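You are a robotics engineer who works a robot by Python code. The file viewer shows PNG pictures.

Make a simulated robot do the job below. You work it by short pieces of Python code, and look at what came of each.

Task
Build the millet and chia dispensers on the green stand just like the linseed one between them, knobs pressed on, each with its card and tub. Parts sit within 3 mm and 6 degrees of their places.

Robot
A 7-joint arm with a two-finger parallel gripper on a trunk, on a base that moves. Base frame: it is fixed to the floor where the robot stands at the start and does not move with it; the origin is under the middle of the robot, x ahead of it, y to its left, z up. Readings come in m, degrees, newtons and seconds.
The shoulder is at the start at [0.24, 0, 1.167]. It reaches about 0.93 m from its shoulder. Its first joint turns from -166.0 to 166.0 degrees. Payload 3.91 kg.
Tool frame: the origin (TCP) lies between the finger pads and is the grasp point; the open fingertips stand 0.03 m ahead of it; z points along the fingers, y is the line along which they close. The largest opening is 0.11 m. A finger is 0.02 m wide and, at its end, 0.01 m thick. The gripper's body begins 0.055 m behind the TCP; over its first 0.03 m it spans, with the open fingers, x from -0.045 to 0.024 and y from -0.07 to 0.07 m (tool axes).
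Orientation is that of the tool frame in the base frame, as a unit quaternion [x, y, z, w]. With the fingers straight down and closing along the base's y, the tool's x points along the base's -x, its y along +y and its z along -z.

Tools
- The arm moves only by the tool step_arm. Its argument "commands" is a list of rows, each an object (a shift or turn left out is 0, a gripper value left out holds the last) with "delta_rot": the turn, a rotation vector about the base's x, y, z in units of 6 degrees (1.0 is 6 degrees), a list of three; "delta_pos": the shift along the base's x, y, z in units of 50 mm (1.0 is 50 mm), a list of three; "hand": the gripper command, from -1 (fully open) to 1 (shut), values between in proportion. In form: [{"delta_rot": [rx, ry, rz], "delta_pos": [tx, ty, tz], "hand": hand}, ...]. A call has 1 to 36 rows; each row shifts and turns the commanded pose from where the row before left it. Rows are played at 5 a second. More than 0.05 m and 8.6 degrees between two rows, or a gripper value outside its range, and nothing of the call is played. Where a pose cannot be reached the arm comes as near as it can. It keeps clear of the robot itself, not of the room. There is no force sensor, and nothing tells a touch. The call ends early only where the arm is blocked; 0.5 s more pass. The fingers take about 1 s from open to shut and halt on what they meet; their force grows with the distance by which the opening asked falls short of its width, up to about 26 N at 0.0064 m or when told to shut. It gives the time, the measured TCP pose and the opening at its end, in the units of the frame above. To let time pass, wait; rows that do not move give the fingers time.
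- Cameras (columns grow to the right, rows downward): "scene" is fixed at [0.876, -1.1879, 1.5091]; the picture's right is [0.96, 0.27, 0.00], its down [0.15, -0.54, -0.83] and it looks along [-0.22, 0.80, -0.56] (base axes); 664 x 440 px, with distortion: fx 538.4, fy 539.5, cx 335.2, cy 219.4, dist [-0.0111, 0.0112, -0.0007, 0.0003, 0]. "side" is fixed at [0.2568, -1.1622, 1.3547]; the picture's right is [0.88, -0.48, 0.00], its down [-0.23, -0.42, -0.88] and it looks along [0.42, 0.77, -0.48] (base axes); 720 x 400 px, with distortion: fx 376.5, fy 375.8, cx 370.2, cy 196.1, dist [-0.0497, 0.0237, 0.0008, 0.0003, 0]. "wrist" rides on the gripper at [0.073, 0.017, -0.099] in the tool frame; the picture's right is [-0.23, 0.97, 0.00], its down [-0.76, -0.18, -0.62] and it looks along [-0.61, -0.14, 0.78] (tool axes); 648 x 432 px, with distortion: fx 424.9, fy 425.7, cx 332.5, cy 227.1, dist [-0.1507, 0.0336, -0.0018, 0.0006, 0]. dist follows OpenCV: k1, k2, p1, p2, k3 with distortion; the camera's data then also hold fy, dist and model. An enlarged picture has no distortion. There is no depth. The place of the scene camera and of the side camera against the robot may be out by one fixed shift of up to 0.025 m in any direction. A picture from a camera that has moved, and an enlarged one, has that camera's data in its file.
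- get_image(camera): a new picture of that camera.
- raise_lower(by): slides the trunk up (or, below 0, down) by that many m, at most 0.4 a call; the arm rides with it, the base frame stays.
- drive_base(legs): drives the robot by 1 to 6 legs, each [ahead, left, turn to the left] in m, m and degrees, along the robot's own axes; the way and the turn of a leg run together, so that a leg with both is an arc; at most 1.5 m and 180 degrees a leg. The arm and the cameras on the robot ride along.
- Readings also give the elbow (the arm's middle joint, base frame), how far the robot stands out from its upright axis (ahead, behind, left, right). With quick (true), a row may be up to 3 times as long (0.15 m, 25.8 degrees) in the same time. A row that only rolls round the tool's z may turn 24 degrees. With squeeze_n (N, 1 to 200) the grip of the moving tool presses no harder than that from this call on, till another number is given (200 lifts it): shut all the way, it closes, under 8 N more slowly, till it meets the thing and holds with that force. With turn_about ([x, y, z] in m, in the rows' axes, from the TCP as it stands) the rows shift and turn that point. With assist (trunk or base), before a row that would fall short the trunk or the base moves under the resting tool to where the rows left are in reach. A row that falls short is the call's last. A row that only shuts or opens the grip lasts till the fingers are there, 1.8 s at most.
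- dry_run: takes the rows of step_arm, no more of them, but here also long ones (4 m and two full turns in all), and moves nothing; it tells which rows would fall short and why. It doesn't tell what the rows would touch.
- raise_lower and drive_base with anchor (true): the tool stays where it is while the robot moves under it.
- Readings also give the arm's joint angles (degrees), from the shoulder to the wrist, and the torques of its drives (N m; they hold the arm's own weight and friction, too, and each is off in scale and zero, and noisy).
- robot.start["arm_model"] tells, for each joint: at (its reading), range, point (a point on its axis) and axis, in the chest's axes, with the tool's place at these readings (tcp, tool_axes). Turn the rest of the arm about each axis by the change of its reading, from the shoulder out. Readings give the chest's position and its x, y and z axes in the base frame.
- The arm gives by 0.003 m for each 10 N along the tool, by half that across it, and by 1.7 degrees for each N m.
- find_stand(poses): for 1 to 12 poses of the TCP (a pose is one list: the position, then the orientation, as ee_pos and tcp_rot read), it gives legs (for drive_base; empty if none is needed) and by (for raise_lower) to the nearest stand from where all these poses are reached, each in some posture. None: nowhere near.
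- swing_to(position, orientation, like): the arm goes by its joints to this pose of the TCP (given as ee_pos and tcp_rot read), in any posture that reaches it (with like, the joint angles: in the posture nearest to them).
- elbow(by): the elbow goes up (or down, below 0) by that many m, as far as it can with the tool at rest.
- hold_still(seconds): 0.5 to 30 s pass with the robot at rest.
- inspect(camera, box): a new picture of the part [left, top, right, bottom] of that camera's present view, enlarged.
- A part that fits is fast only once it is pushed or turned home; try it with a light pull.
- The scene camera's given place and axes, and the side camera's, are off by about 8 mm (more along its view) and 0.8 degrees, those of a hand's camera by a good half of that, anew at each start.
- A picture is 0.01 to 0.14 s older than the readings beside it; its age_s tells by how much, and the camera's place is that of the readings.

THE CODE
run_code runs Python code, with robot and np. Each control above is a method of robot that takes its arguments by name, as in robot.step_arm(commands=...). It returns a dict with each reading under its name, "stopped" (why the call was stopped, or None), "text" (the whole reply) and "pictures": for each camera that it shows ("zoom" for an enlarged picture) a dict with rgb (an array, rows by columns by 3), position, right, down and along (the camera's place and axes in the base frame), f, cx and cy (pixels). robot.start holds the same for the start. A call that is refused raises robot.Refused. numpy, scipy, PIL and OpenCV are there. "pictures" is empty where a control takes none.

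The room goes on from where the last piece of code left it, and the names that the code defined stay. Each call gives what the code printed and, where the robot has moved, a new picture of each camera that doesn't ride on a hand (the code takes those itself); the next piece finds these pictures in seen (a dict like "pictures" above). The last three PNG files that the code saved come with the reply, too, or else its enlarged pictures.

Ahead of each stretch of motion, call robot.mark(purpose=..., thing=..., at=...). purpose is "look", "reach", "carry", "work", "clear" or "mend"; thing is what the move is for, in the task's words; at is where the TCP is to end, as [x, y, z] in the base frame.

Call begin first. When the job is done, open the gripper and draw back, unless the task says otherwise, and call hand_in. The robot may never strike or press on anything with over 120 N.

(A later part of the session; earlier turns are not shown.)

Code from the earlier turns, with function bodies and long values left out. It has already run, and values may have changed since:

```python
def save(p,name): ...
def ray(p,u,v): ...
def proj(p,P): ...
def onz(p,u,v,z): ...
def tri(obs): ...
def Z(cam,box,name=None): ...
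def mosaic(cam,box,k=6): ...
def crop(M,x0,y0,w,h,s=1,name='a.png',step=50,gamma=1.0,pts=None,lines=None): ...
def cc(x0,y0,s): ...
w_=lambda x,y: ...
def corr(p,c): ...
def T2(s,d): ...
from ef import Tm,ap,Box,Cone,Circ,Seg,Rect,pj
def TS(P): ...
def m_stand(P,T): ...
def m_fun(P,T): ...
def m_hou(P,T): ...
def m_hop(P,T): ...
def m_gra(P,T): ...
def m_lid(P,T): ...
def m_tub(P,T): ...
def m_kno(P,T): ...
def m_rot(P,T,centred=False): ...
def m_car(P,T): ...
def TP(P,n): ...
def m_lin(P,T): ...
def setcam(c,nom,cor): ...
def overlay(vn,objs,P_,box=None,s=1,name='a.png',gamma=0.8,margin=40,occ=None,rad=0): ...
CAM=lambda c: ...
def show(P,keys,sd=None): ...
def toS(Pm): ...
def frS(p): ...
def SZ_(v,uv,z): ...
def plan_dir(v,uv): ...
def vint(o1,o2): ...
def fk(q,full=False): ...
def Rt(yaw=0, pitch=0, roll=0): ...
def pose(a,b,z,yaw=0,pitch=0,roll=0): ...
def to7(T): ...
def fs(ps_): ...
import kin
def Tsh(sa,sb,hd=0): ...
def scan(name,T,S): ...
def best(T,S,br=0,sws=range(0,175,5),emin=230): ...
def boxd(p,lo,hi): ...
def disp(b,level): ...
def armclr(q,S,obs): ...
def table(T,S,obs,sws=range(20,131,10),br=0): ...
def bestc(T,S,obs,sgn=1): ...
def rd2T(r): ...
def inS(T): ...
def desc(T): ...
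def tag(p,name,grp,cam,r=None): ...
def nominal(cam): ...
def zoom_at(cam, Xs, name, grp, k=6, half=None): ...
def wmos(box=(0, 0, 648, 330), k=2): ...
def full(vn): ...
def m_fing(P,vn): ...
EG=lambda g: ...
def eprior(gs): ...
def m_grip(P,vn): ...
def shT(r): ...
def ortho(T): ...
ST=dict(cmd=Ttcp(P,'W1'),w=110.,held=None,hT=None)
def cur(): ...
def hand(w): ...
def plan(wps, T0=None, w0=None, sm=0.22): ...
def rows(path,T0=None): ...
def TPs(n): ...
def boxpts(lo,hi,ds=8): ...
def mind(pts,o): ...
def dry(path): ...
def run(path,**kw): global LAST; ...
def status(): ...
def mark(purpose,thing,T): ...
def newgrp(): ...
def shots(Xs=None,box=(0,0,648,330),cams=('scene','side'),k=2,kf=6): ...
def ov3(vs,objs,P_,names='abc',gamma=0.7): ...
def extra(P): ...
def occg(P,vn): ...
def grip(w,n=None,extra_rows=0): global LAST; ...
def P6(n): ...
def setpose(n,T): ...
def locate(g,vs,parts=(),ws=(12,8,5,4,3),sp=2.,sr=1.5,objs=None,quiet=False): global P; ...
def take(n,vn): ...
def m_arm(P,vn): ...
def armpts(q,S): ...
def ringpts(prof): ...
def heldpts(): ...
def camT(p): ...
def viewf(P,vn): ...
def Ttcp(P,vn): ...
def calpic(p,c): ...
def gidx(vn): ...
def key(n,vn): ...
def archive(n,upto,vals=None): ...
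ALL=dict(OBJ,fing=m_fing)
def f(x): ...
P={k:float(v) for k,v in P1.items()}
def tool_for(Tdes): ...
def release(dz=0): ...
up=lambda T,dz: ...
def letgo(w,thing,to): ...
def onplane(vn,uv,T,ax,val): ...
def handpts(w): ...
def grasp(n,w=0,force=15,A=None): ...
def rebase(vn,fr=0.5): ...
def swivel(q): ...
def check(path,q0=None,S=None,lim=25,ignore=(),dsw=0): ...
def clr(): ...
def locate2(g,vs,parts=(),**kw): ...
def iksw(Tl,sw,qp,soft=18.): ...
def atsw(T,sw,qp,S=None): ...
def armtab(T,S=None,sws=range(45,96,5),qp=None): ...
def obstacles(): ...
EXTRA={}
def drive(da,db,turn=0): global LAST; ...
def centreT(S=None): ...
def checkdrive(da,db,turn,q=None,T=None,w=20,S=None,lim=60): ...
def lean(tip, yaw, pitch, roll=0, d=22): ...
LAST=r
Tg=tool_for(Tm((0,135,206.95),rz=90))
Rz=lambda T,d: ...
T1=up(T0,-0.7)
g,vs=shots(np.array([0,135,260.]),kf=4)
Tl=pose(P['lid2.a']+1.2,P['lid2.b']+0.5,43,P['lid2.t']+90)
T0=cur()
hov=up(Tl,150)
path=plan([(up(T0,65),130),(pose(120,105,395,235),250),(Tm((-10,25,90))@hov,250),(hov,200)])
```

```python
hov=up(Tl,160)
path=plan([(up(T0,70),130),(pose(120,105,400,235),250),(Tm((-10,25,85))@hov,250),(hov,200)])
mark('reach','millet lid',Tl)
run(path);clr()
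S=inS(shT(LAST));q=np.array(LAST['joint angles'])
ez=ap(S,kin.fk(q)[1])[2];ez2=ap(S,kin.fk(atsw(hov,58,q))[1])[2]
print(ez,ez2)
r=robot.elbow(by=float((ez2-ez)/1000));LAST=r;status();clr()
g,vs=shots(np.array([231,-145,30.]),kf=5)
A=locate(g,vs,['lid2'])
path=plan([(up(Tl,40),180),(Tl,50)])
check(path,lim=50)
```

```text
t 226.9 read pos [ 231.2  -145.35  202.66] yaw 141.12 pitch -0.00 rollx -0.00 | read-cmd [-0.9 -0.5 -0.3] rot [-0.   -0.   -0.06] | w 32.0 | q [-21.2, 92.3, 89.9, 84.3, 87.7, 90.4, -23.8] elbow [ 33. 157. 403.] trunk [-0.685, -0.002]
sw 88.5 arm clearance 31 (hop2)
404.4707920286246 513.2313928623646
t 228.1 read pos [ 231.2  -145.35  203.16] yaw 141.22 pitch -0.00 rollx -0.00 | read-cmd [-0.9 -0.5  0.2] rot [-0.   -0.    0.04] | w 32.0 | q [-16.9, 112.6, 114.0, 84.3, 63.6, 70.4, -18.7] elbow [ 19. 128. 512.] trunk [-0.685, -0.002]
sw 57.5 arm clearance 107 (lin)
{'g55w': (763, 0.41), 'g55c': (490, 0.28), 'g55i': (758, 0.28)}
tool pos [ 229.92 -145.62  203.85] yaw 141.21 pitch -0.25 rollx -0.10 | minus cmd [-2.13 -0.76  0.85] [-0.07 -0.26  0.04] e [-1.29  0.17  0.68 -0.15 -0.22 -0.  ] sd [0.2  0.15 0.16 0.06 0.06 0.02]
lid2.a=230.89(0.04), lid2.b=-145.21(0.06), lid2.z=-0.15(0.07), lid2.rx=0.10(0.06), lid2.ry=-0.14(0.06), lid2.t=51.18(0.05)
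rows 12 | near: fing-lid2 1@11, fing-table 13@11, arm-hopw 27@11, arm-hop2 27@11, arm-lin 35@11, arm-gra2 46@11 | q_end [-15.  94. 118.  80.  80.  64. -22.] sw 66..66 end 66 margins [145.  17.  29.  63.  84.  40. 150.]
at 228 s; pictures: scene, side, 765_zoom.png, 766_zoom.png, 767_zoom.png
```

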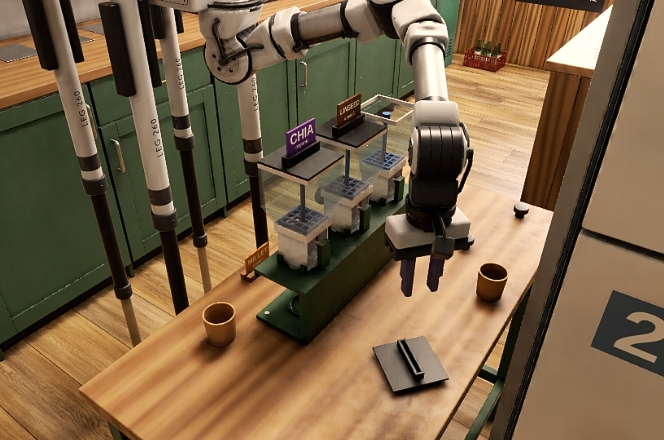

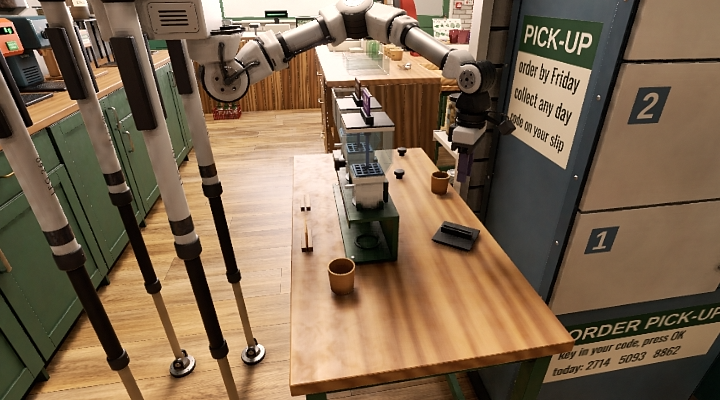

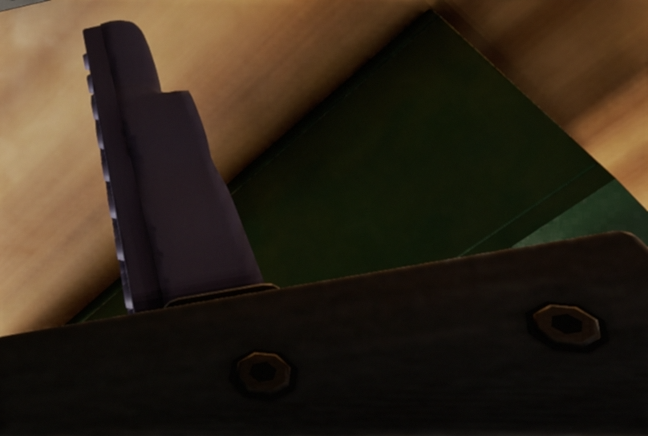

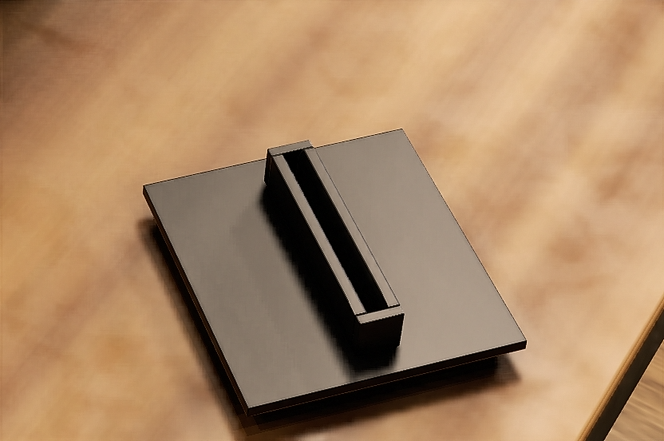

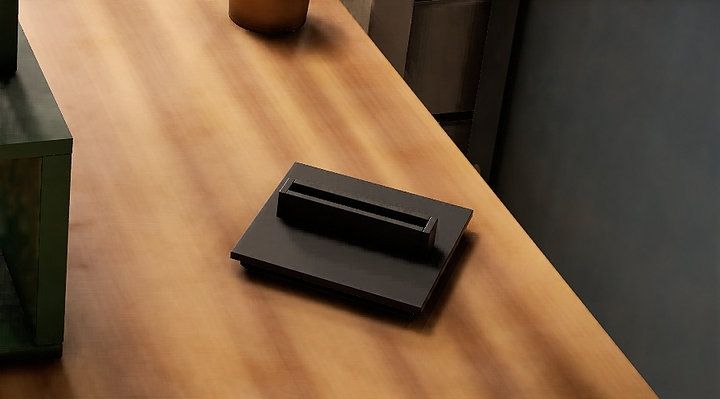

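```python
Tl=pose(P['lid2.a']+1.8,P['lid2.b']+0.6,43,P['lid2.t']+90)
run(plan([(up(Tl,50),170)]));clr()
if swivel(LAST['joint angles'])<67:
    run(plan([(up(Tl,6),80),(Tl,25)]));clr()
    g,vs=shots(np.array([231,-145,30.]),kf=5)
    A=locate(g,vs,['lid2'])
    print(np.round(np.linalg.inv(A)@TPs('lid2'),3))
    ov3(vs[:2],ALL,P)
```

```text
t 230.0 read pos [ 230.89 -145.67   93.96] yaw 141.22 pitch 0.10 rollx 0.06 | read-cmd [-1.8 -1.1  1. ] rot [0.02 0.11 0.03] | w 32.0 | q [-15.3, 101.2, 117.6, 82.2, 73.7, 64.8, -21.3] elbow [ 39. 123. 441.] trunk [-0.685, -0.002]
sw 61.6 arm clearance 61 (lin)
t 231.9 read pos [ 230.88 -145.36   44.86] yaw 141.22 pitch 0.10 rollx 0.06 | read-cmd [-1.8 -0.7  1.9] rot [0.02 0.11 0.03] | w 32.0 | q [-13.7, 96.6, 120.5, 79.8, 76.7, 61.6, -21.6] elbow [ 42. 116. 413.] trunk [-0.685, -0.002]
sw 61.7 arm clearance 40 (hopw)
{'g56w': (437, 0.41), 'g56c': (412, 0.43), 'g56i': (683, 0.25)}
tool pos [ 230.41 -145.59   44.16] yaw 141.25 pitch 0.12 rollx -0.39 | minus cmd [-2.27 -0.98  1.16] [ 0.38 -0.15  0.06] e [-0.52 -0.07 -0.71  0.25 -0.36  0.03] sd [0.06 0.09 0.11 0.11 0.1  0.08]
lid2.a=230.92(0.05), lid2.b=-145.30(0.08), lid2.z=-0.13(0.08), lid2.rx=0.21(0.08), lid2.ry=-0.08(0.08), lid2.t=51.28(0.07)
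[[-0.001 -1.     0.002  0.302]
 [-1.     0.001 -0.005 -0.242]
 [ 0.005 -0.002 -1.    44.29 ]
 [ 0.     0.     0.     1.   ]]
at 232 s; pictures: scene, side, a.png, b.png
```

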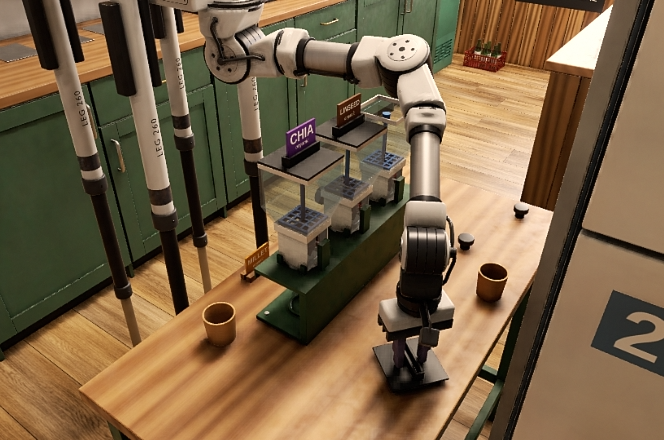

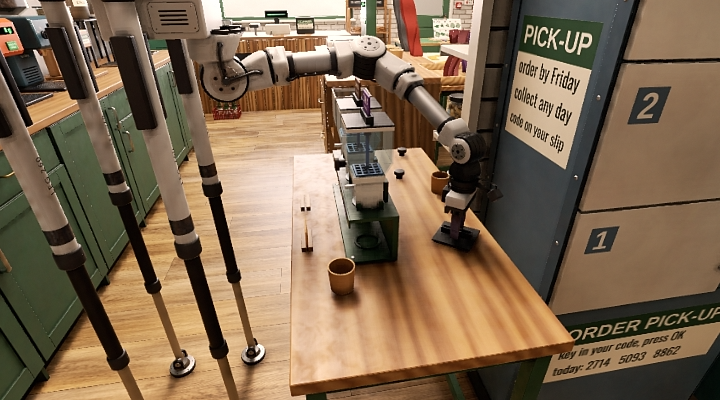

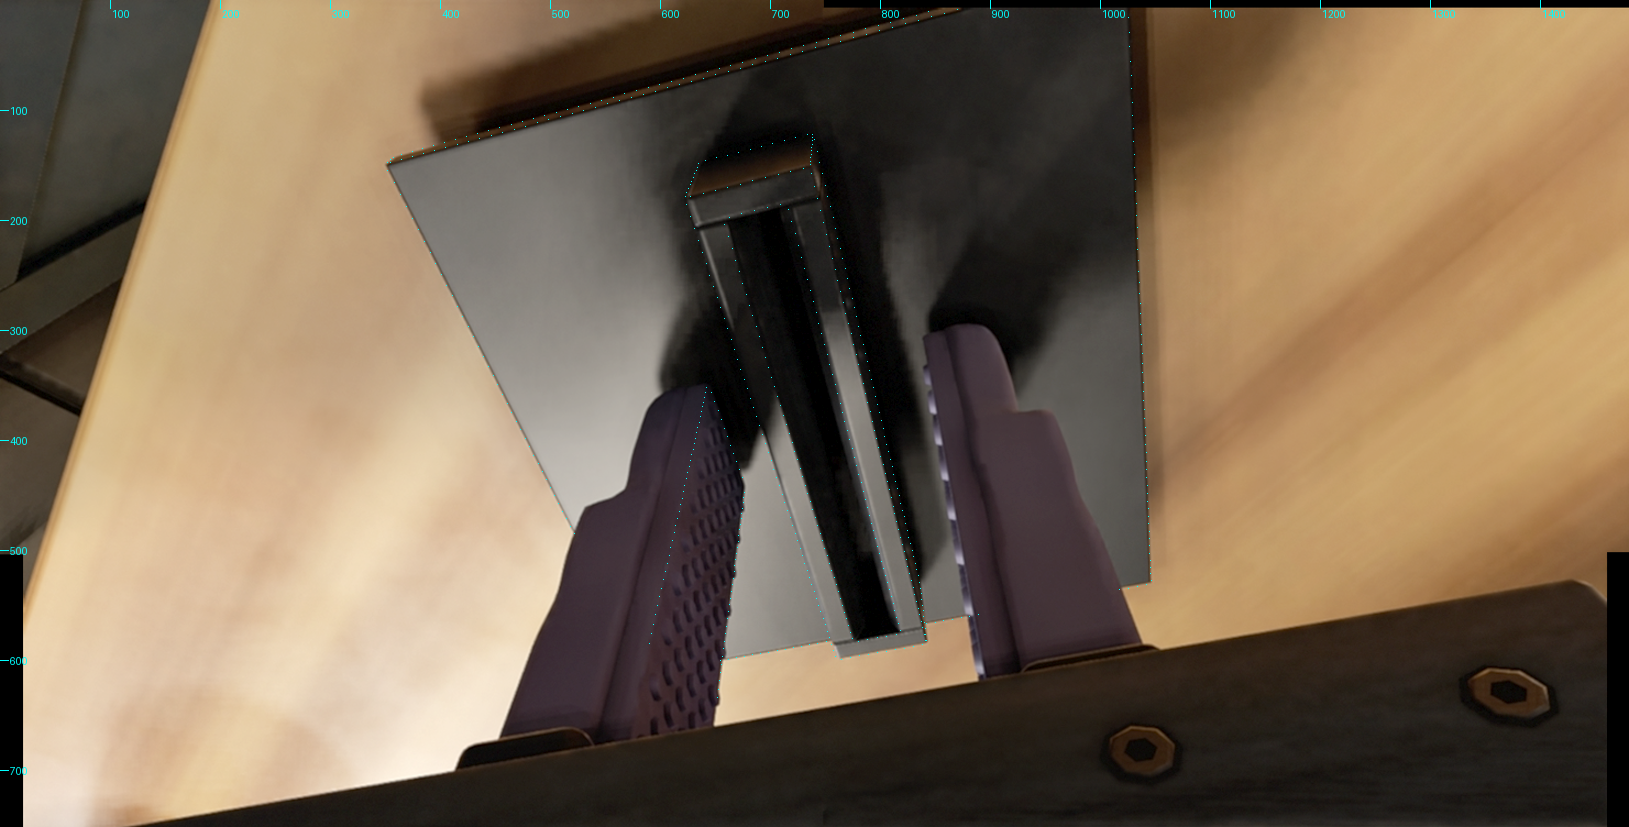

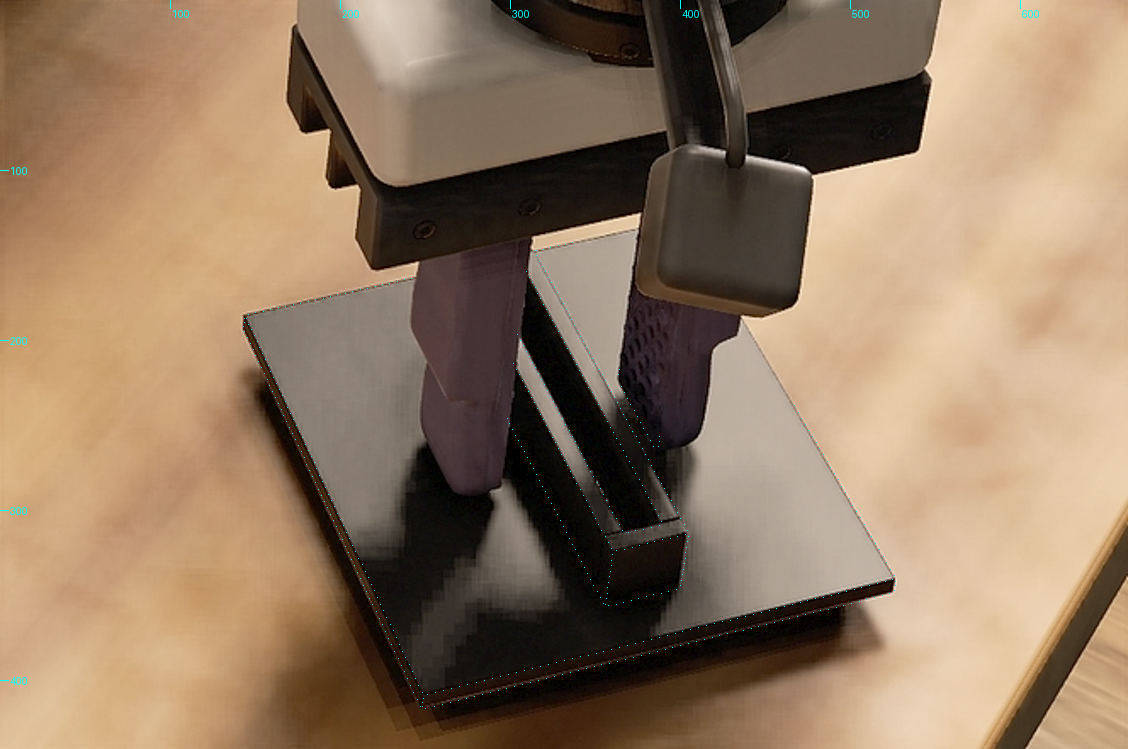

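```python
grasp('lid2',0,15,A=A)
T0=cur()
Tg=tool_for(Tm((0,135.05,313.7),rz=-0.2));print(desc(Tg))
Tg=pose(*Tg[:3,3],89.8)
hov=Tm((1.2,0.4,11))@Tg
path=plan([(up(T0,50),130),(pose(215,-70,260,128),250),(pose(135,125,400,95),250),(Tm((12,3,28))@hov,220),(Tm((1,0,15))@hov,100),(hov,50)])
check(path,lim=40,ignore=('hop2',));assert dry(path)
```

```text
t 233.7 read pos [ 231.13 -145.16   45.26] yaw 141.22 pitch 0.10 rollx 0.06 | read-cmd [-1.6 -0.6  2.3] rot [0.02 0.11 0.03] | w 15.4 | q [-13.7, 96.6, 120.5, 79.7, 76.7, 61.6, -21.5] elbow [ 43. 118. 414.] trunk [-0.685, -0.002]
pos [ -0.48 135.42 357.99] yaw 89.77 pitch -0.09 rollx -0.31
rows 21 | near: held-table -0@0, held-hopw 2@20, fing-table 14@0, held-gra2 15@20, fing-gra2 29@20, held-lin 32@13, fing-hopw 32@20, arm-hopw 39@0 | q_end [-84. 107.  65. 129.  61.  97.  40.] sw 62..84 end 84 margins [ 80.  14.  26.  18.  87.  15. 132.] 
dry: every row is in reach
at 234 s; pictures: scene, side
```

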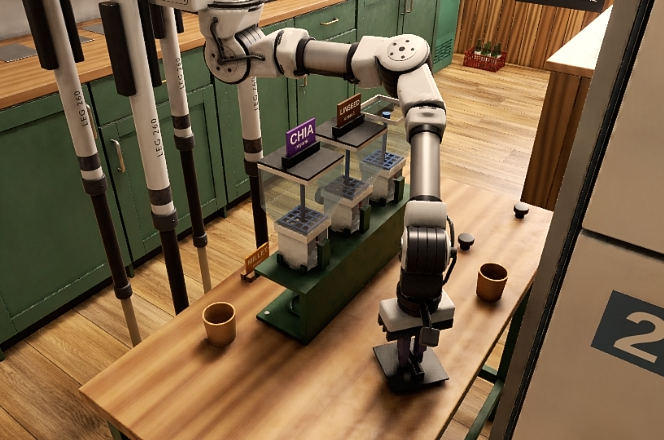

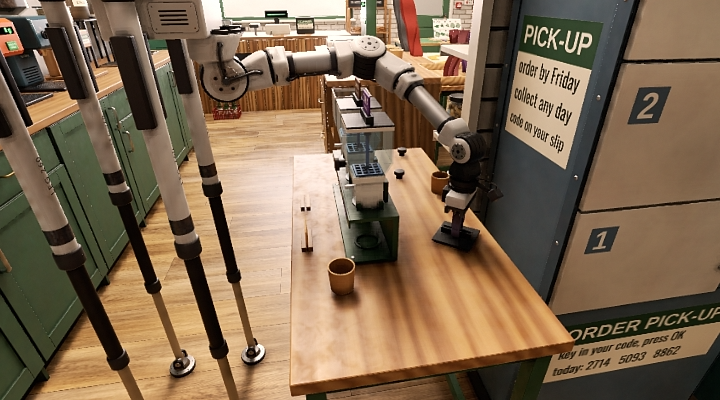

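```python
mark('carry','millet lid',Tg)
run(path)
g,vs=shots(np.array([0,135,320.]),kf=5)
A=locate(g,vs,[]);clr()
ov3(vs,ALL,P)
```

```text
t 238.1 read pos [ -0.87 134.93 371.06] yaw 89.38 pitch -0.07 rollx -0.09 | read-cmd [-1.6 -0.9  2.1] rot [-0.07 -0.09 -0.42] | w 15.3 | q [-82.8, 105.6, 63.8, 129.3, 61.1, 99.1, 38.5] elbow [-242.  392.  499.] trunk [-0.685, -0.002]
{'g57w': (836, 0.3), 'g57c': (1452, 0.3), 'g57i': (2069, 0.18)}
tool pos [ -0.57 134.41 370.57] yaw 89.43 pitch -0.07 rollx -0.06 | minus cmd [-1.29 -1.42  1.58] [-0.07 -0.05 -0.37] e [ 0.12 -0.6  -0.49  0.01  0.04  0.05] sd [0.04 0.04 0.07 0.02 0.01 0.02]
lid2.a=-0.53(0.04), lid2.b=134.24(0.04), lid2.z=325.82(0.04), lid2.rx=-0.06(0.05), lid2.ry=0.12(0.05), lid2.t=-0.53(0.04)
in hand [ 0.11  0.01 44.75] z axis [ 0.    -0.003 -1.   ] x axis [-0.001 -1.     0.003]
sw 86.0 arm clearance 102 (lin)
at 238 s; pictures: scene, side, a.png, b.png, c.png
```

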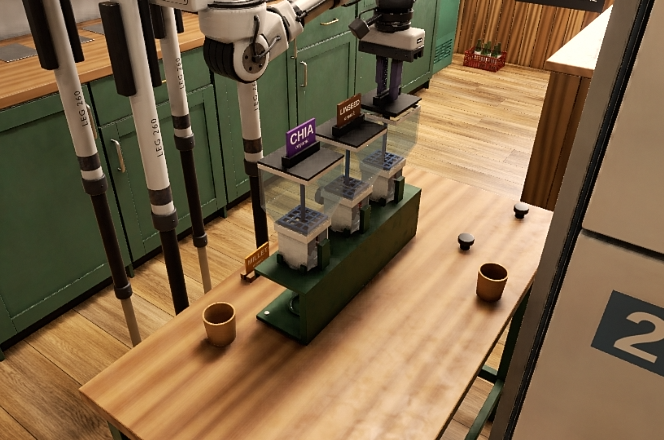

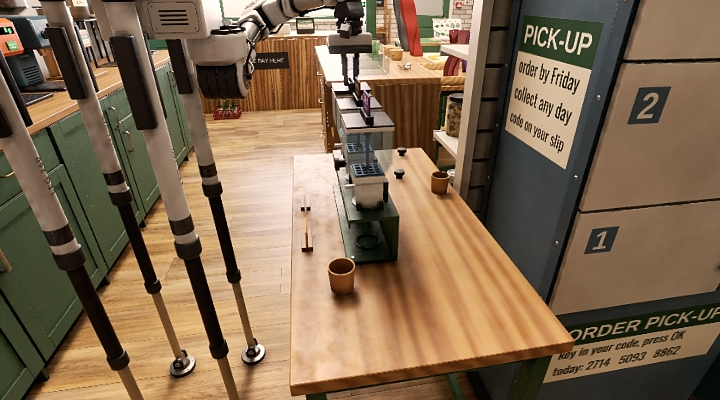

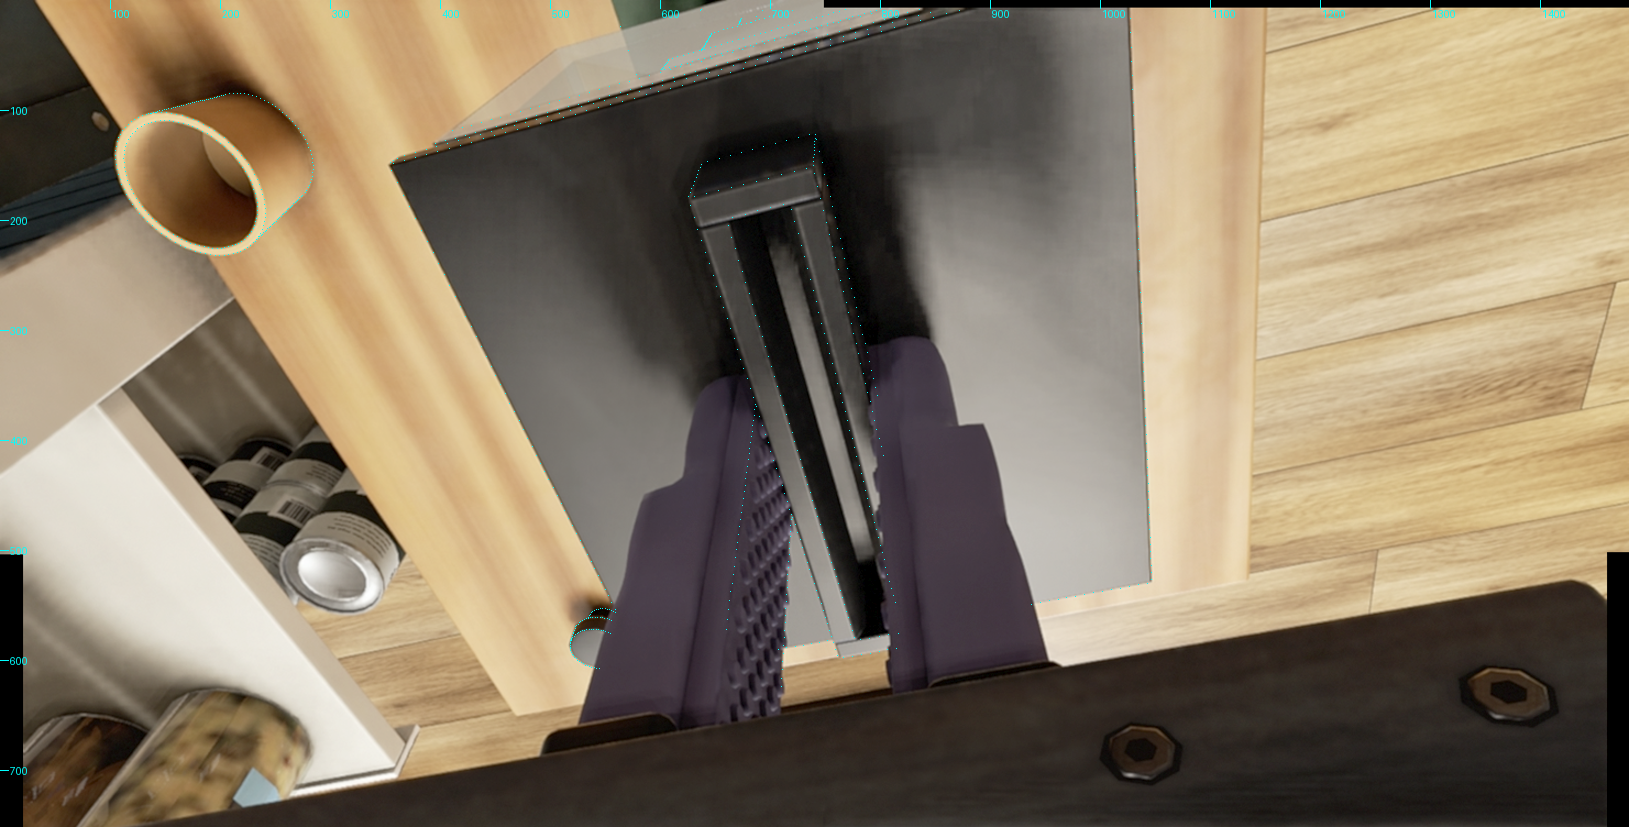

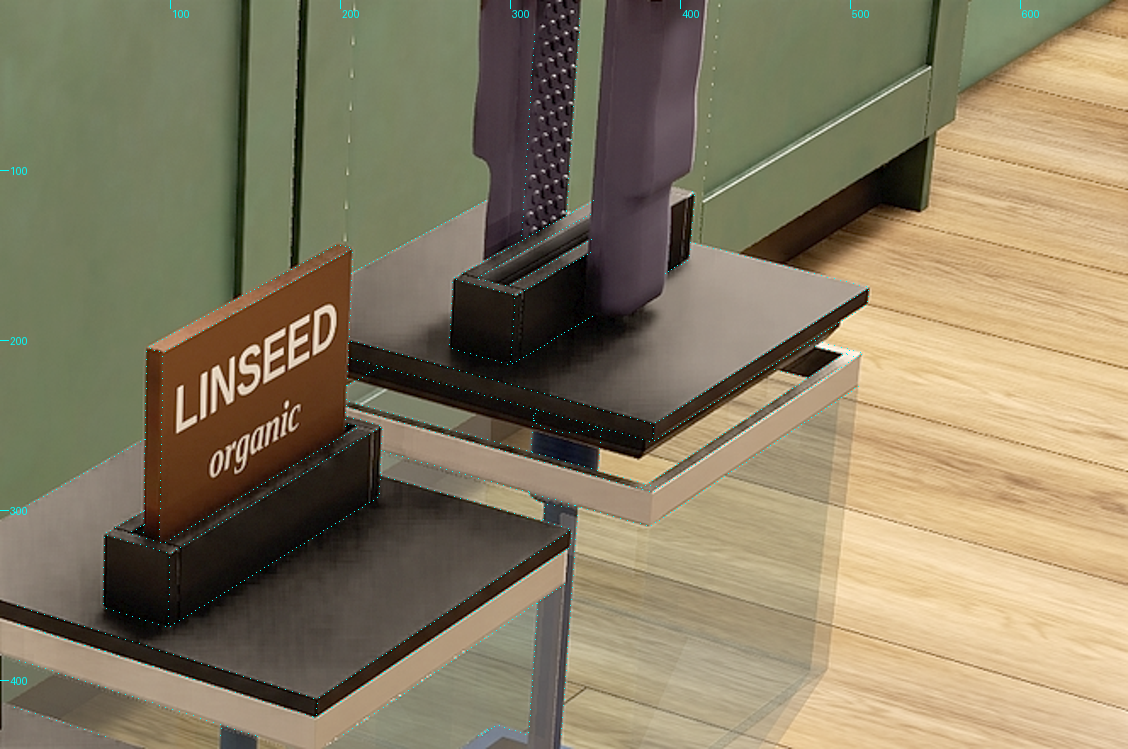

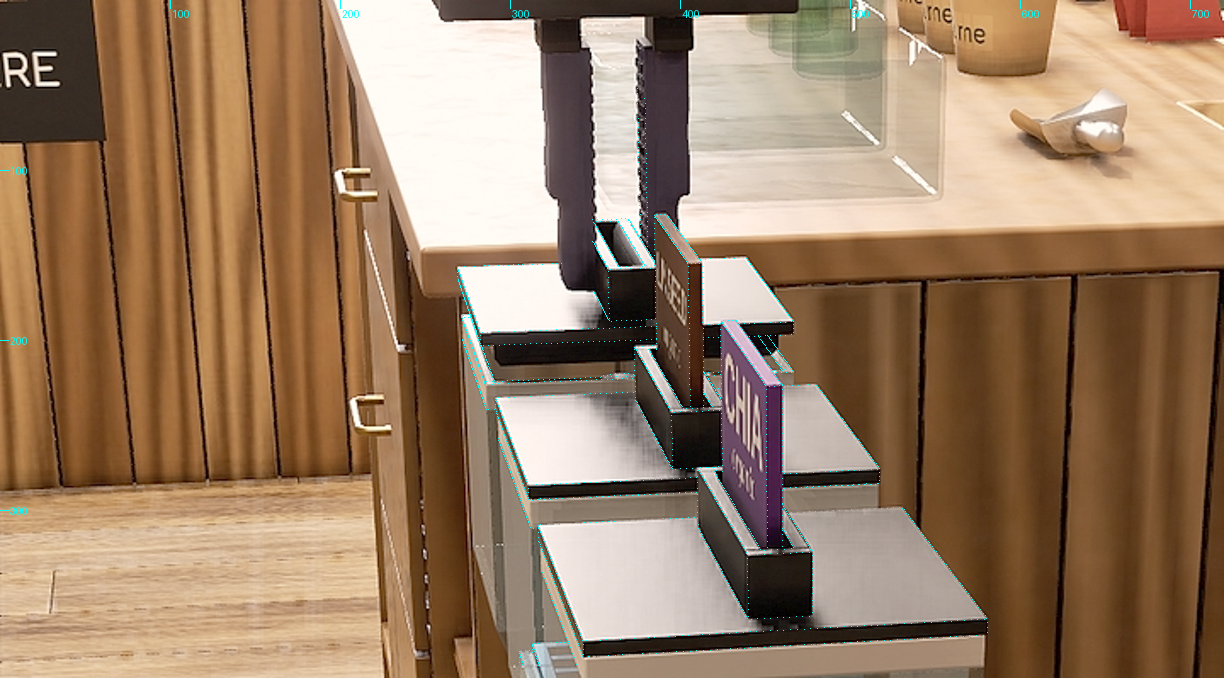

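```python
T0=cur();T1=Tm((0.3,0.5,-12.2))@T0;T1[:3,:3]=Tm(rz=0.2)[:3,:3]@T1[:3,:3]
run(plan([(up(T1,9.5),10),(up(T1,2),15),(T1,8)]))
g,vs=shots(np.array([0,135,320.]),kf=5)
A=locate(g,vs,[]);clr()
ov3(vs[1:2],ALL,P)
```

```text
t 240.2 read pos [  0.64 135.45 358.06] yaw 89.89 pitch -0.00 rollx 0.00 | read-cmd [-0.4 -0.9  1.3] rot [-0.    0.   -0.11] | w 15.3 | q [-83.0, 104.8, 65.3, 130.3, 62.6, 98.2, 38.0] elbow [-242.  399.  493.] trunk [-0.685, -0.002]
{'g58w': (852, 0.34), 'g58c': (1327, 0.29), 'g58i': (1889, 0.14)}
tool pos [ -0.41 135.73 358.52] yaw 89.93 pitch 0.04 rollx -0.03 | minus cmd [-1.43 -0.59  1.73] [ 0.04 -0.03 -0.07] e [-0.91  0.6   0.45  0.03 -0.04  0.04] sd [0.04 0.04 0.07 0.02 0.01 0.02]
lid2.a=-0.40(0.04), lid2.b=135.64(0.04), lid2.z=313.76(0.04), lid2.rx=0.02(0.05), lid2.ry=0.13(0.04), lid2.t=-0.04(0.04)
in hand [ 0.12  0.01 44.75] z axis [-0.    -0.003 -1.   ] x axis [-0.    -1.     0.003]
sw 86.0 arm clearance 94 (lin)
at 240 s; pictures: scene, side, a.png
```

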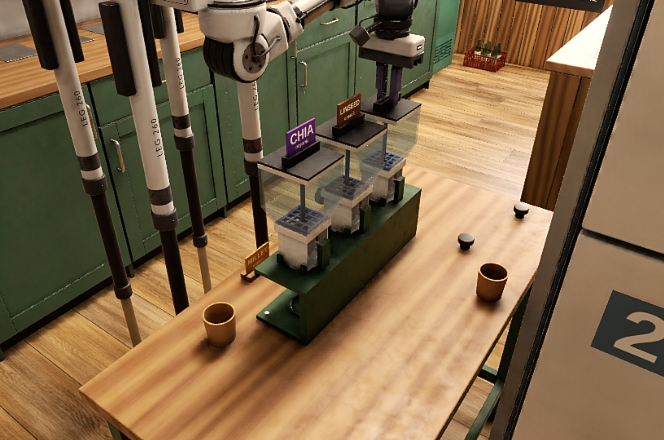

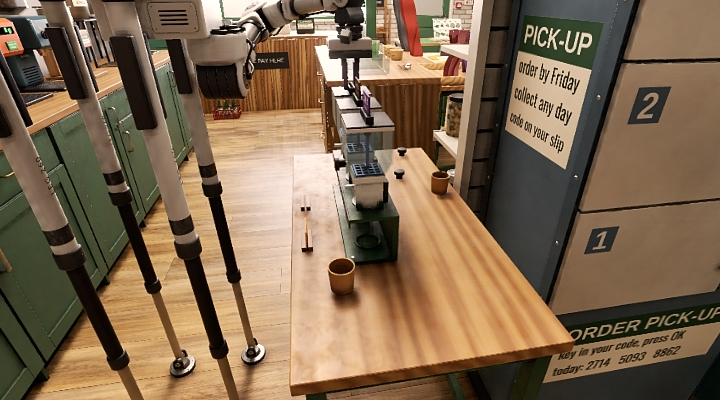

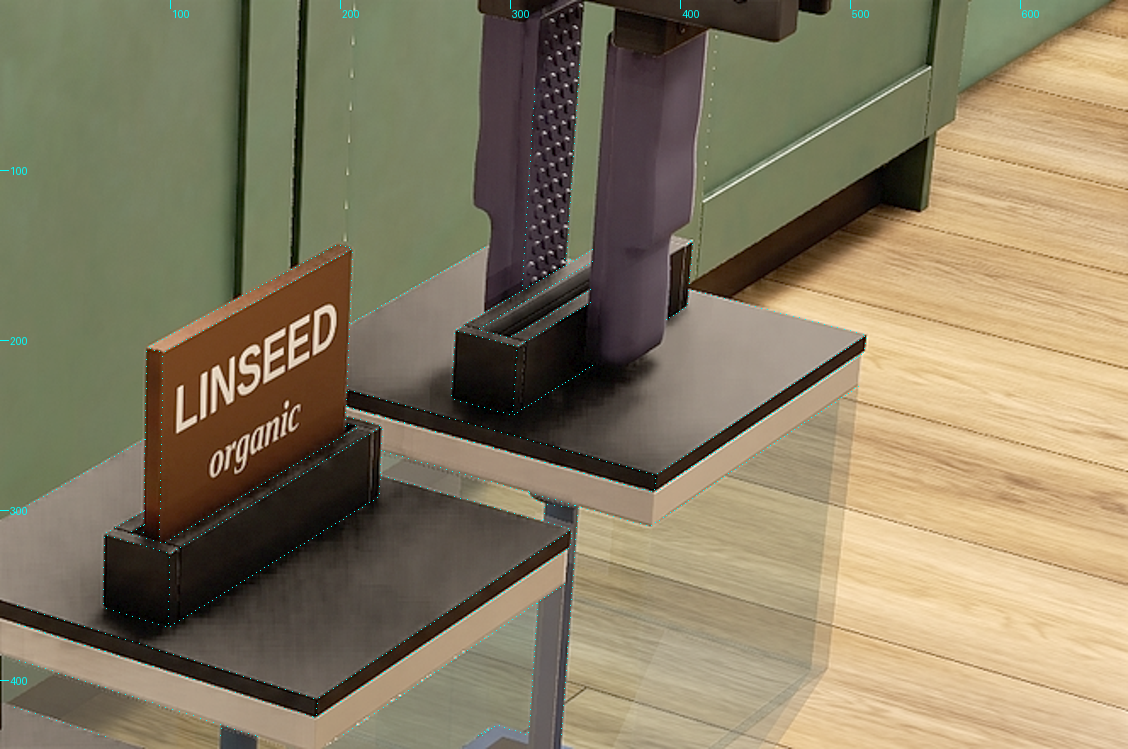

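```python
EXTRA.pop('hopw',None)
hsave=ST['held'];ST['held']=None
OB=obstacles()
OB['cardM']=[(np.eye(4),[-4,135-36,326],[4,135+36,382])]
ST['held']=hsave
def rng(T,S,mm=14,cc=20,sws=range(30,201,5),skip=()):
    Tl=np.linalg.inv(S)@T;out={0:[],1:[]}
    for sw in sws:
        ss=kin.ik(Tl,sw)
        if not ss: return 'far'
        c=None
        for br in(0,1):
            if kin.margin(ss[br]).min()>=mm:
                if c is None: a=armpts(ss[br],S);c=min(mind(a,v) for k,v in OB.items() if k not in skip)
                if c>=cc: out[br].append(sw)
    def runs(x):
        if not x: return '-'
        r=[[x[0],x[0]]]
        for v in x[1:]:
            if v==r[-1][1]+5: r[-1][1]=v
            else: r.append([v,v])
        return ','.join('%d-%d'%tuple(k) for k in r)
    return 'd%d %s|%s'%(np.linalg.norm(Tl[:3,3]-205*Tl[:3,2]),runs(out[0]),runs(out[1]))
def tubpose(a,b,yaw,z=45,p=78): return pose(a,b,z,yaw,p,180)@Tm((0,0,-20))
REQ={'card':pose(-150,-100,64,90),'cardhi':pose(0,135,420,90),'k1':pose(171,231,45,0),'k2':pose(230,428,45,0),'k1y90':pose(171,231,45,90),'k2y90':pose(230,428,45,90)}
for b in(135,-135):
    for r in(0,90,180,270): REQ['pr%d_%d'%(b,r)]=pose(-95,b,168.6,0,90,r)
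    REQ['tub@%d'%b]=tubpose(0,b,0,54)
for y in(0,-30,-60): REQ['t1_%d'%y]=tubpose(-79.4,-279.3,y);
for y in(-30,-60,-90): REQ['t2_%d'%y]=tubpose(273.3,113.3,y)
for cand in[(-420,400,0),(-420,300,0),(-480,250,0)]:
    S=Tsh(*cand);S[2,3]=390;print('==',cand)
    for k,T in REQ.items(): print('  ',k,rng(T,S))
```

```text
== (-420, 400, 0)
   card d580 50-65,120-120|-
   cardhi d549 -|-
   k1 d630 50-130|50-130
   k2 d665 50-120|50-140
   k1y90 d630 50-130|50-130
   k2y90 d665 50-140|50-140
   pr135_0 d365 145-160|145-160
   pr135_90 d365 155-160|145-160
   pr135_180 d365 145-160|145-160
   pr135_270 d365 145-160|155-160
   tub@135 d440 120-165|120-165
   pr-135_0 d591 145-200|145-200
   pr-135_90 d591 -|145-200
   pr-135_180 d591 145-200|145-200
   pr-135_270 d591 145-200|-
   tub@-135 d640 -|-
   t1_0 far
   t1_-30 d659 125-200|55-200
   t1_-60 d617 -|-
   t2_-30 d610 -|-
   t2_-60 d662 -|-
   t2_-90 far
== (-420, 300, 0)
   card d497 55-60|-
   cardhi d508 -|-
   k1 d611 50-125|50-125
   k2 d677 -|50-150
   k1y90 d611 50-125|50-125
   k2y90 d677 50-145|50-150
   pr135_0 d301 -|-
   pr135_90 d301 -|-
   pr135_180 d301 -|-
   pr135_270 d301 -|-
   tub@135 d388 100-130|100-130
   pr-135_0 d502 150-200|150-200
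   pr-135_90 d502 160-200|150-200
   pr-135_180 d502 150-200|150-200
   pr-135_270 d502 150-200|160-200
   tub@-135 d559 -|-
   t1_0 d662 55-60,130-200|55-70,125-200
   t1_-30 d575 120-200|60-65,95-200
   t1_-60 d541 -|-
   t2_-30 d589 -|-
   t2_-60 d655 -|-
   t2_-90 far
== (-480, 250, 0)
   card d496 55-70,105-115|-
   cardhi d546 -|-
   k1 d666 50-130|50-140
   k2 far
   k1y90 d666 50-140|50-140
   k2y90 far
   pr135_0 d307 -|-
   pr135_90 d307 -|-
   pr135_180 d307 -|-
   pr135_270 d307 -|-
   tub@135 d405 95-145|90-145
   pr-135_0 d479 135-200|135-200
   pr-135_90 d479 155-200|135-200
   pr-135_180 d479 135-200|135-200
   pr-135_270 d479 135-200|155-200
   tub@-135 d547 -|-
   t1_0 d633 125-200|60-75,110-200
   t1_-30 d555 120-200|60-200
   t1_-60 d536 -|-
   t2_-30 d637 -|-
   t2_-60 d711 -|-
   t2_-90 far
at 240 s; pictures: none, as the robot has not moved
```

```python
def tab2(T,S,sws=range(40,201,10),skip=()):
    Tl=np.linalg.inv(S)@T;o=[]
    for sw in sws:
        ss=kin.ik(Tl,sw)
        if not ss: return 'far'
        m=[kin.margin(s).min() for s in ss]
        if max(m)>5:
            a=armpts(ss[0],S);c,n=min((mind(a,v),k) for k,v in OB.items() if k not in skip)
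            o.append('%d:m%d/%d c%d%s'%(sw,m[0],m[1],c,n[:4] if c<25 else ''))
    return 'd%d '%np.linalg.norm(Tl[:3,3]-205*Tl[:3,2])+' '.join(o)
for cand in[(-420,400,0),(-420,370,0)]:
    S=Tsh(*cand);S[2,3]=390;print('==',cand)
    for k in['card','cardhi','pr135_0','pr135_180','pr-135_180','tub@135','tub@-135','t1_-30','t1_-60','t2_-30','t2_-60']:
        print('  ',k,tab2(REQ[k],S,skip=('carM','kno1','kno2')+(('tub1',) if k=='tub@-135' else ())))
print({k:np.round(v[0][1:],0).tolist() for k,v in OB.items() if k in('tub1','holders')})
```

```text
== (-420, 400, 0)
   card d580 40:m9/-1 c53 50:m18/2 c48 60:m24/5 c30 70:m29/6 c12lid2 80:m36/6 c-7lid2 90:m33/6 c-16lid2 100:m27/5 c-8hop2 110:m20/2 c2hop2 120:m15/0 c21hop2 130:m9/-4 c43
   cardhi d549 80:m9/3 c111 90:m7/0 c111
   pr135_0 d365 140:m12/12 c26 150:m16/16 c47 160:m16/16 c94
   pr135_180 d365 140:m12/12 c26 150:m16/16 c47 160:m16/16 c94
   pr-135_180 d591 130:m7/7 c86 140:m12/12 c66 150:m18/18 c64 160:m24/24 c82 170:m30/30 c113 180:m36/36 c116 190:m43/43 c116 200:m49/49 c116
   tub@135 d440 100:m6/6 c29 110:m10/10 c29 120:m15/15 c29 130:m20/20 c29 140:m26/26 c29 150:m27/27 c29 160:m21/21 c29 170:m5/5 c29
   tub@-135 d640 50:m10/10 c29 60:m13/18 c29 70:m4/17 c29 80:m-4/15 c29 90:m-14/15 c29 100:m-8/15 c29 110:m0/16 c29 120:m9/18 c29 130:m18/21 c29 140:m24/24 c29 150:m28/28 c29 160:m33/33 c29 170:m38/38 c29 180:m43/43 c29 190:m48/48 c29 200:m54/54 c29
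   t1_-30 d659 50:m5/10 c35 60:m-1/18 c35 70:m-8/26 c35 80:m-15/34 c35 90:m-8/40 c35 100:m-1/41 c35 110:m5/43 c35 120:m13/45 c35 130:m20/48 c35 140:m27/51 c35 150:m33/54 c35 160:m40/57 c35 170:m47/57 c35 180:m54/57 c35 190:m57/57 c35 200:m57/57 c35
   t1_-60 d617 50:m-3/9 c24hold 60:m0/16 c12lid2 70:m2/24 c6hop2 80:m5/31 c10hop2 90:m8/38 c22hop2 100:m10/45 c24hold 110:m12/53 c24hold 120:m13/61 c24hold 130:m13/68 c24hold 140:m13/58 c24hold 150:m11/47 c24hold 160:m8/35 c24hold 170:m3/21 c24hold 180:m-2/5 c24hold 200:m-12/13 c24hold
   t2_-30 d610 50:m8/8 c-14stan 60:m14/16 c-14stan 70:m16/23 c-14stan 80:m17/30 c-14stan 90:m17/37 c-14stan 100:m16/45 c-14stan 110:m13/52 c-14stan 120:m8/60 c-14stan 130:m1/54 c-14stan 140:m-7/35 c-14stan 150:m-13/16 c-16stan 170:m5/4 c-19stan 180:m11/19 c-20stan 190:m14/32 c-22stan 200:m16/43 c-23stan
   t2_-60 d662 50:m10/10 c35 60:m18/18 c35 70:m26/26 c35 80:m34/19 c35 90:m43/0 c35 100:m51/-9 c35 110:m56/11 c35 120:m56/29 c35 130:m56/43 c35 140:m56/55 c35 150:m56/56 c35 160:m56/56 c35 170:m56/56 c35 180:m56/56 c32 190:m49/56 c35 200:m41/53 c35
== (-420, 370, 0)
   card d555 40:m9/1 c50 50:m16/5 c45 60:m22/7 c28 70:m29/8 c8lid2 80:m35/8 c-13lid2 90:m33/8 c-25lid2 100:m26/6 c-17hop2 110:m20/4 c-5hop2 120:m13/1 c17hop2 130:m7/-3 c37
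   cardhi d535 80:m9/4 c111 90:m7/1 c111
   pr135_0 d344 130:m6/6 c52 140:m12/12 c35 150:m12/12 c61 160:m6/6 c107
   pr135_180 d344 130:m6/6 c52 140:m12/12 c35 150:m12/12 c61 160:m6/6 c107
   pr-135_180 d564 130:m5/5 c75 140:m11/11 c53 150:m17/17 c51 160:m23/23 c74 170:m30/30 c109 180:m37/37 c116 190:m44/44 c116 200:m51/51 c116
   tub@135 d422 90:m1/5 c29 100:m8/8 c29 110:m12/12 c29 120:m17/17 c29 130:m23/23 c29 140:m23/23 c29 150:m20/20 c29 160:m12/12 c29
   tub@-135 d615 50:m9/9 c29 60:m12/16 c26 70:m3/14 c17hop2 80:m-5/12 c14hop2 90:m-15/12 c18hop2 100:m-7/12 c29 110:m1/14 c29 120:m10/16 c29 130:m19/19 c29 140:m23/23 c29 150:m27/27 c29 160:m32/32 c29 170:m38/38 c29 180:m43/43 c29 190:m49/49 c29 200:m55/55 c29
   t1_-30 d634 50:m3/9 c35 60:m-3/17 c35 70:m-10/25 c35 80:m-14/32 c35 90:m-7/36 c35 100:m0/37 c35 110:m6/39 c35 120:m13/42 c35 130:m19/45 c35 140:m26/48 c35 150:m32/52 c35 160:m39/57 c35 170:m45/62 c35 180:m51/61 c35 190:m57/59 c35 200:m64/57 c35
   t1_-60 d593 50:m-1/8 c17lid2 60:m1/15 c-3lid2 70:m4/22 c-9hop2 80:m6/29 c-4hop2 90:m9/36 c10hop2 100:m11/43 c24hold 110:m12/49 c24hold 120:m13/57 c24hold 130:m12/65 c24hold 140:m11/55 c24hold 150:m9/44 c24hold 160:m5/31 c24hold 170:m0/16 c24hold 200:m-7/17 c24hold
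   t2_-30 d602 50:m8/8 c-14stan 60:m16/16 c-14stan 70:m19/23 c-14stan 80:m20/30 c-14stan 90:m19/37 c-14stan 100:m17/44 c-14stan 110:m13/51 c-14stan 120:m6/58 c-14stan 130:m-2/49 c-14stan 140:m-14/28 c-15stan 150:m-5/7 c-16stan 170:m12/11 c-19stan 180:m16/25 c-21stan 190:m19/36 c-23stan 200:m19/46 c-25stan
   t2_-60 d658 50:m10/10 c35 60:m18/18 c35 70:m26/26 c35 80:m34/15 c35 90:m42/-4 c35 100:m50/-6 c35 110:m58/12 c35 120:m58/29 c35 130:m58/43 c35 140:m58/55 c35 150:m58/58 c35 160:m58/58 c35 170:m58/58 c31 180:m57/58 c29 190:m49/55 c32 200:m42/50 c35
{'holders': [[-162, -142, 0], [-138, -58, 15]], 'tub1': [[-27, -27, 0], [27, 27, 58]]}
at 240 s; pictures: none, as the robot has not moved
```

```python
h=ST['held'];ST['held']=None
T0=cur();TL=up(T0,45)
path=plan([(up(T0,25),90),(TL,120)],w0=32)
q1=check(path)
for da,db in[(-140,0),(-160,0),(-150,-40)]:
    print('--',da,db)
    S2,T2=checkdrive(da,db,0,q=q1,T=TL,w=32)
    Tc=pose(P['carM.a']+1,P['carM.b']+0.5,63,90)
    p2=plan([(pose(-160,-70,200,90),250,20),(up(Tc,45),200),(Tc,60)],T0=T2,w0=32)
    q2=check(p2,q1,S2,lim=50)
    p3=plan([(up(Tc,60),150),(pose(-150,90,400,90),250),(pose(-10,135,430,90),250),(pose(0,135,412,90),60)],T0=Tc,w0=20)
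    q3=check(p3,q2,S2,lim=50)
ST['held']=h
```

```text
rows 7 | near: fing-lid2 2@0, fing-hop2 6@0, fing-gra2 19@0 | q_end [-83. 109.  61. 126.  57. 101.  40.] sw 85..86 end 85 margins [ 80.  15.  81.  17. 101.  14. 132.] 
-- -140 0
near: fing-lid2 30@0.20, fing-hop2 50@0.00 | end tool pos [-138.98  136.32  401.77] yaw 90.00 pitch -0.00 rollx 0.00 shoulder [-452.   57.  390.] centre a range [-692. -552.]
rows 17 | near: fing-carM 7@16, fing-holders 18@16, arm-lid2 30@16, arm-hop2 31@16, fing-table 33@16, body-stand 38@16, body-rot1 41@13, body-fun1 42@16, body-hop1 45@10, body-lin 46@5 | q_end [-38.  86. 110. 131. 106.  78.  -5.] sw 85..85 end 85 margins [ 81.  16.  37.   7.  58.  14. 133.] 
rows 18 | near: fing-carM 7@0, fing-holders 19@0, arm-lid2 30@0, arm-hop2 31@0, fing-table 34@0, body-stand 38@0, fing-lid2 40@17, body-rot1 41@0, body-hop1 42@4, body-fun1 42@0, body-lin 43@5, body-lid1 47@6 | q_end [-64. 110.  72. 101.  66. 103.  48.] sw 85..85 end 85 margins [ 90.  13.  37.   8.  58.  12. 124.] 
-- -160 0
near: fing-lid2 30@0.20, fing-hop2 50@0.00 | end tool pos [-158.98  136.32  401.77] yaw 90.00 pitch -0.00 rollx 0.00 shoulder [-472.   57.  390.] centre a range [-712. -552.]
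rows 17 | near: fing-carM 7@16, fing-holders 18@16, fing-table 33@16, body-stand 38@16, body-rot1 41@13, body-fun1 42@16, body-hop1 45@10, arm-lid2 46@16, arm-hop2 47@16, body-lin 49@9 | q_end [-38.  86. 109. 128. 105.  78.  -2.] sw 85..85 end 85 margins [ 81.  16.  38.  10.  59.  14. 133.] 
rows 18 | near: fing-carM 7@0, fing-holders 19@0, fing-table 34@0, body-stand 38@0, fing-lid2 40@17, body-rot1 41@0, body-hop1 42@4, body-fun1 42@0, body-lin 43@5, arm-lid2 46@0, body-lid1 47@6, arm-hop2 47@0 | q_end [-62. 110.  73.  97.  67. 103.  50.] sw 85..85 end 85 margins [ 92.  13.  38.  11.  59.  11. 122.] 
-- -150 -40
near: fing-lid2 30@0.23, fing-hop2 50@0.00 | end tool pos [-148.98   96.32  401.77] yaw 90.00 pitch -0.00 rollx 0.00 shoulder [-462.   17.  390.] centre a range [-702. -552.]
rows 16 | near: fing-carM 7@15, fing-holders 18@15, fing-table 33@15, body-stand 38@15, body-rot1 41@12, body-fun1 42@15, body-hop1 45@9, body-lin 49@8 | q_end [-45.  86. 110. 132. 107.  78.   1.] sw 85..85 end 85 margins [ 81.  16.  37.   7.  57.  14. 133.] 
rows 18 | near: fing-carM 7@0, fing-holders 19@0, fing-table 34@0, body-stand 38@0, fing-lid2 40@17, body-rot1 41@0, body-hop1 42@4, body-fun1 42@0, body-lin 43@5, body-lid1 47@6 | q_end [-67. 110.  73.  97.  67. 103.  54.] sw 85..85 end 85 margins [ 85.  13.  37.   8.  58.  11. 118.]
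at 240 s; pictures: none, as the robot has not moved
```

```python
letgo(32,'millet lid',TL)
run(plan([(up(T0,25),90),(TL,120)]))
Tc=pose(P['carM.a']+1,P['carM.b']+0.5,63,90)
mark('reach','millet card',Tc)
drive(-172,0,0)
g,vs=shots(np.array([0,135,300.]),kf=4)
A=locate(g,vs,['lid2','hop2'])
path=plan([(pose(-162,-70,200,90),250,20),(up(Tc,45),200),(Tc,60)])
check(path,lim=50);dry(path)
```

```text
t 241.0 read pos [ -0.47 135.6  357.56] yaw 89.89 pitch -0.00 rollx 0.00 | read-cmd [-1.5 -0.7  0.8] rot [-0.    0.   -0.11] | w 32.6 | q [-83.1, 104.7, 65.4, 130.4, 62.7, 98.1, 37.9] elbow [-241.  397.  498.] trunk [-0.685, -0.002]
t 242.6 read pos [  0.98 135.68 401.96] yaw 90.05 pitch -0.07 rollx -0.09 | read-cmd [-0.  -0.6  0.2] rot [-0.07 -0.09  0.05] | w 32.6 | q [-82.4, 107.6, 60.2, 126.0, 57.7, 101.7, 38.7] elbow [-241.  388.  517.] trunk [-0.685, -0.002]
None
t 244.4 read pos [-170.01  135.88  402.16] yaw 90.05 pitch -0.07 rollx -0.09 | read-cmd [0. 0. 0.] rot [ 0. -0. -0.] | w 32.6 | q [-82.4, 107.6, 60.2, 126.1, 57.7, 101.8, 38.7] elbow [-410.  386.  516.] trunk [-0.685, -0.003]
shoulder [-484.   57.  389.] centre [-725.   57. -780.] [0.0098, -0.0512, -18.7]
{'g59w': (1568, 0.46), 'g59c': (2065, 0.23), 'g59i': (2503, 0.16)}
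tool pos [-170.91  135.47  402.85] yaw 89.98 pitch 0.03 rollx 0.01 | minus cmd [-0.9  -0.41  0.69] [ 0.1   0.1  -0.07] e [-0.98 -0.1   0.69  0.12  0.06 -0.07] sd [0.09 0.11 0.1  0.02 0.01 0.02]
lid2.a=-0.43(0.05), lid2.b=135.65(0.08), lid2.z=313.74(0.04), lid2.rx=0.04(0.05), lid2.ry=0.05(0.06), lid2.t=-0.01(0.05)
hop2.a=-0.04(0.07), hop2.b=135.16(0.06), hop2.z=191.85(0.05), hop2.rx=-0.03(0.03), hop2.ry=-0.04(0.03), hop2.t=-0.03(0.07)
rows 17 | near: fing-carM 7@16, fing-holders 18@16, fing-table 33@16, body-stand 38@16, body-rot1 41@13, body-fun1 42@16, body-hop1 46@10 | q_end [-37.  86. 108. 126. 104.  78.  -0.] sw 85..85 end 85 margins [ 81.  16.  39.  11.  60.  14. 133.] 
dry: every row is in reach
at 244 s; pictures: scene, side, 811_zoom.png, 812_zoom.png, 813_zoom.png
```

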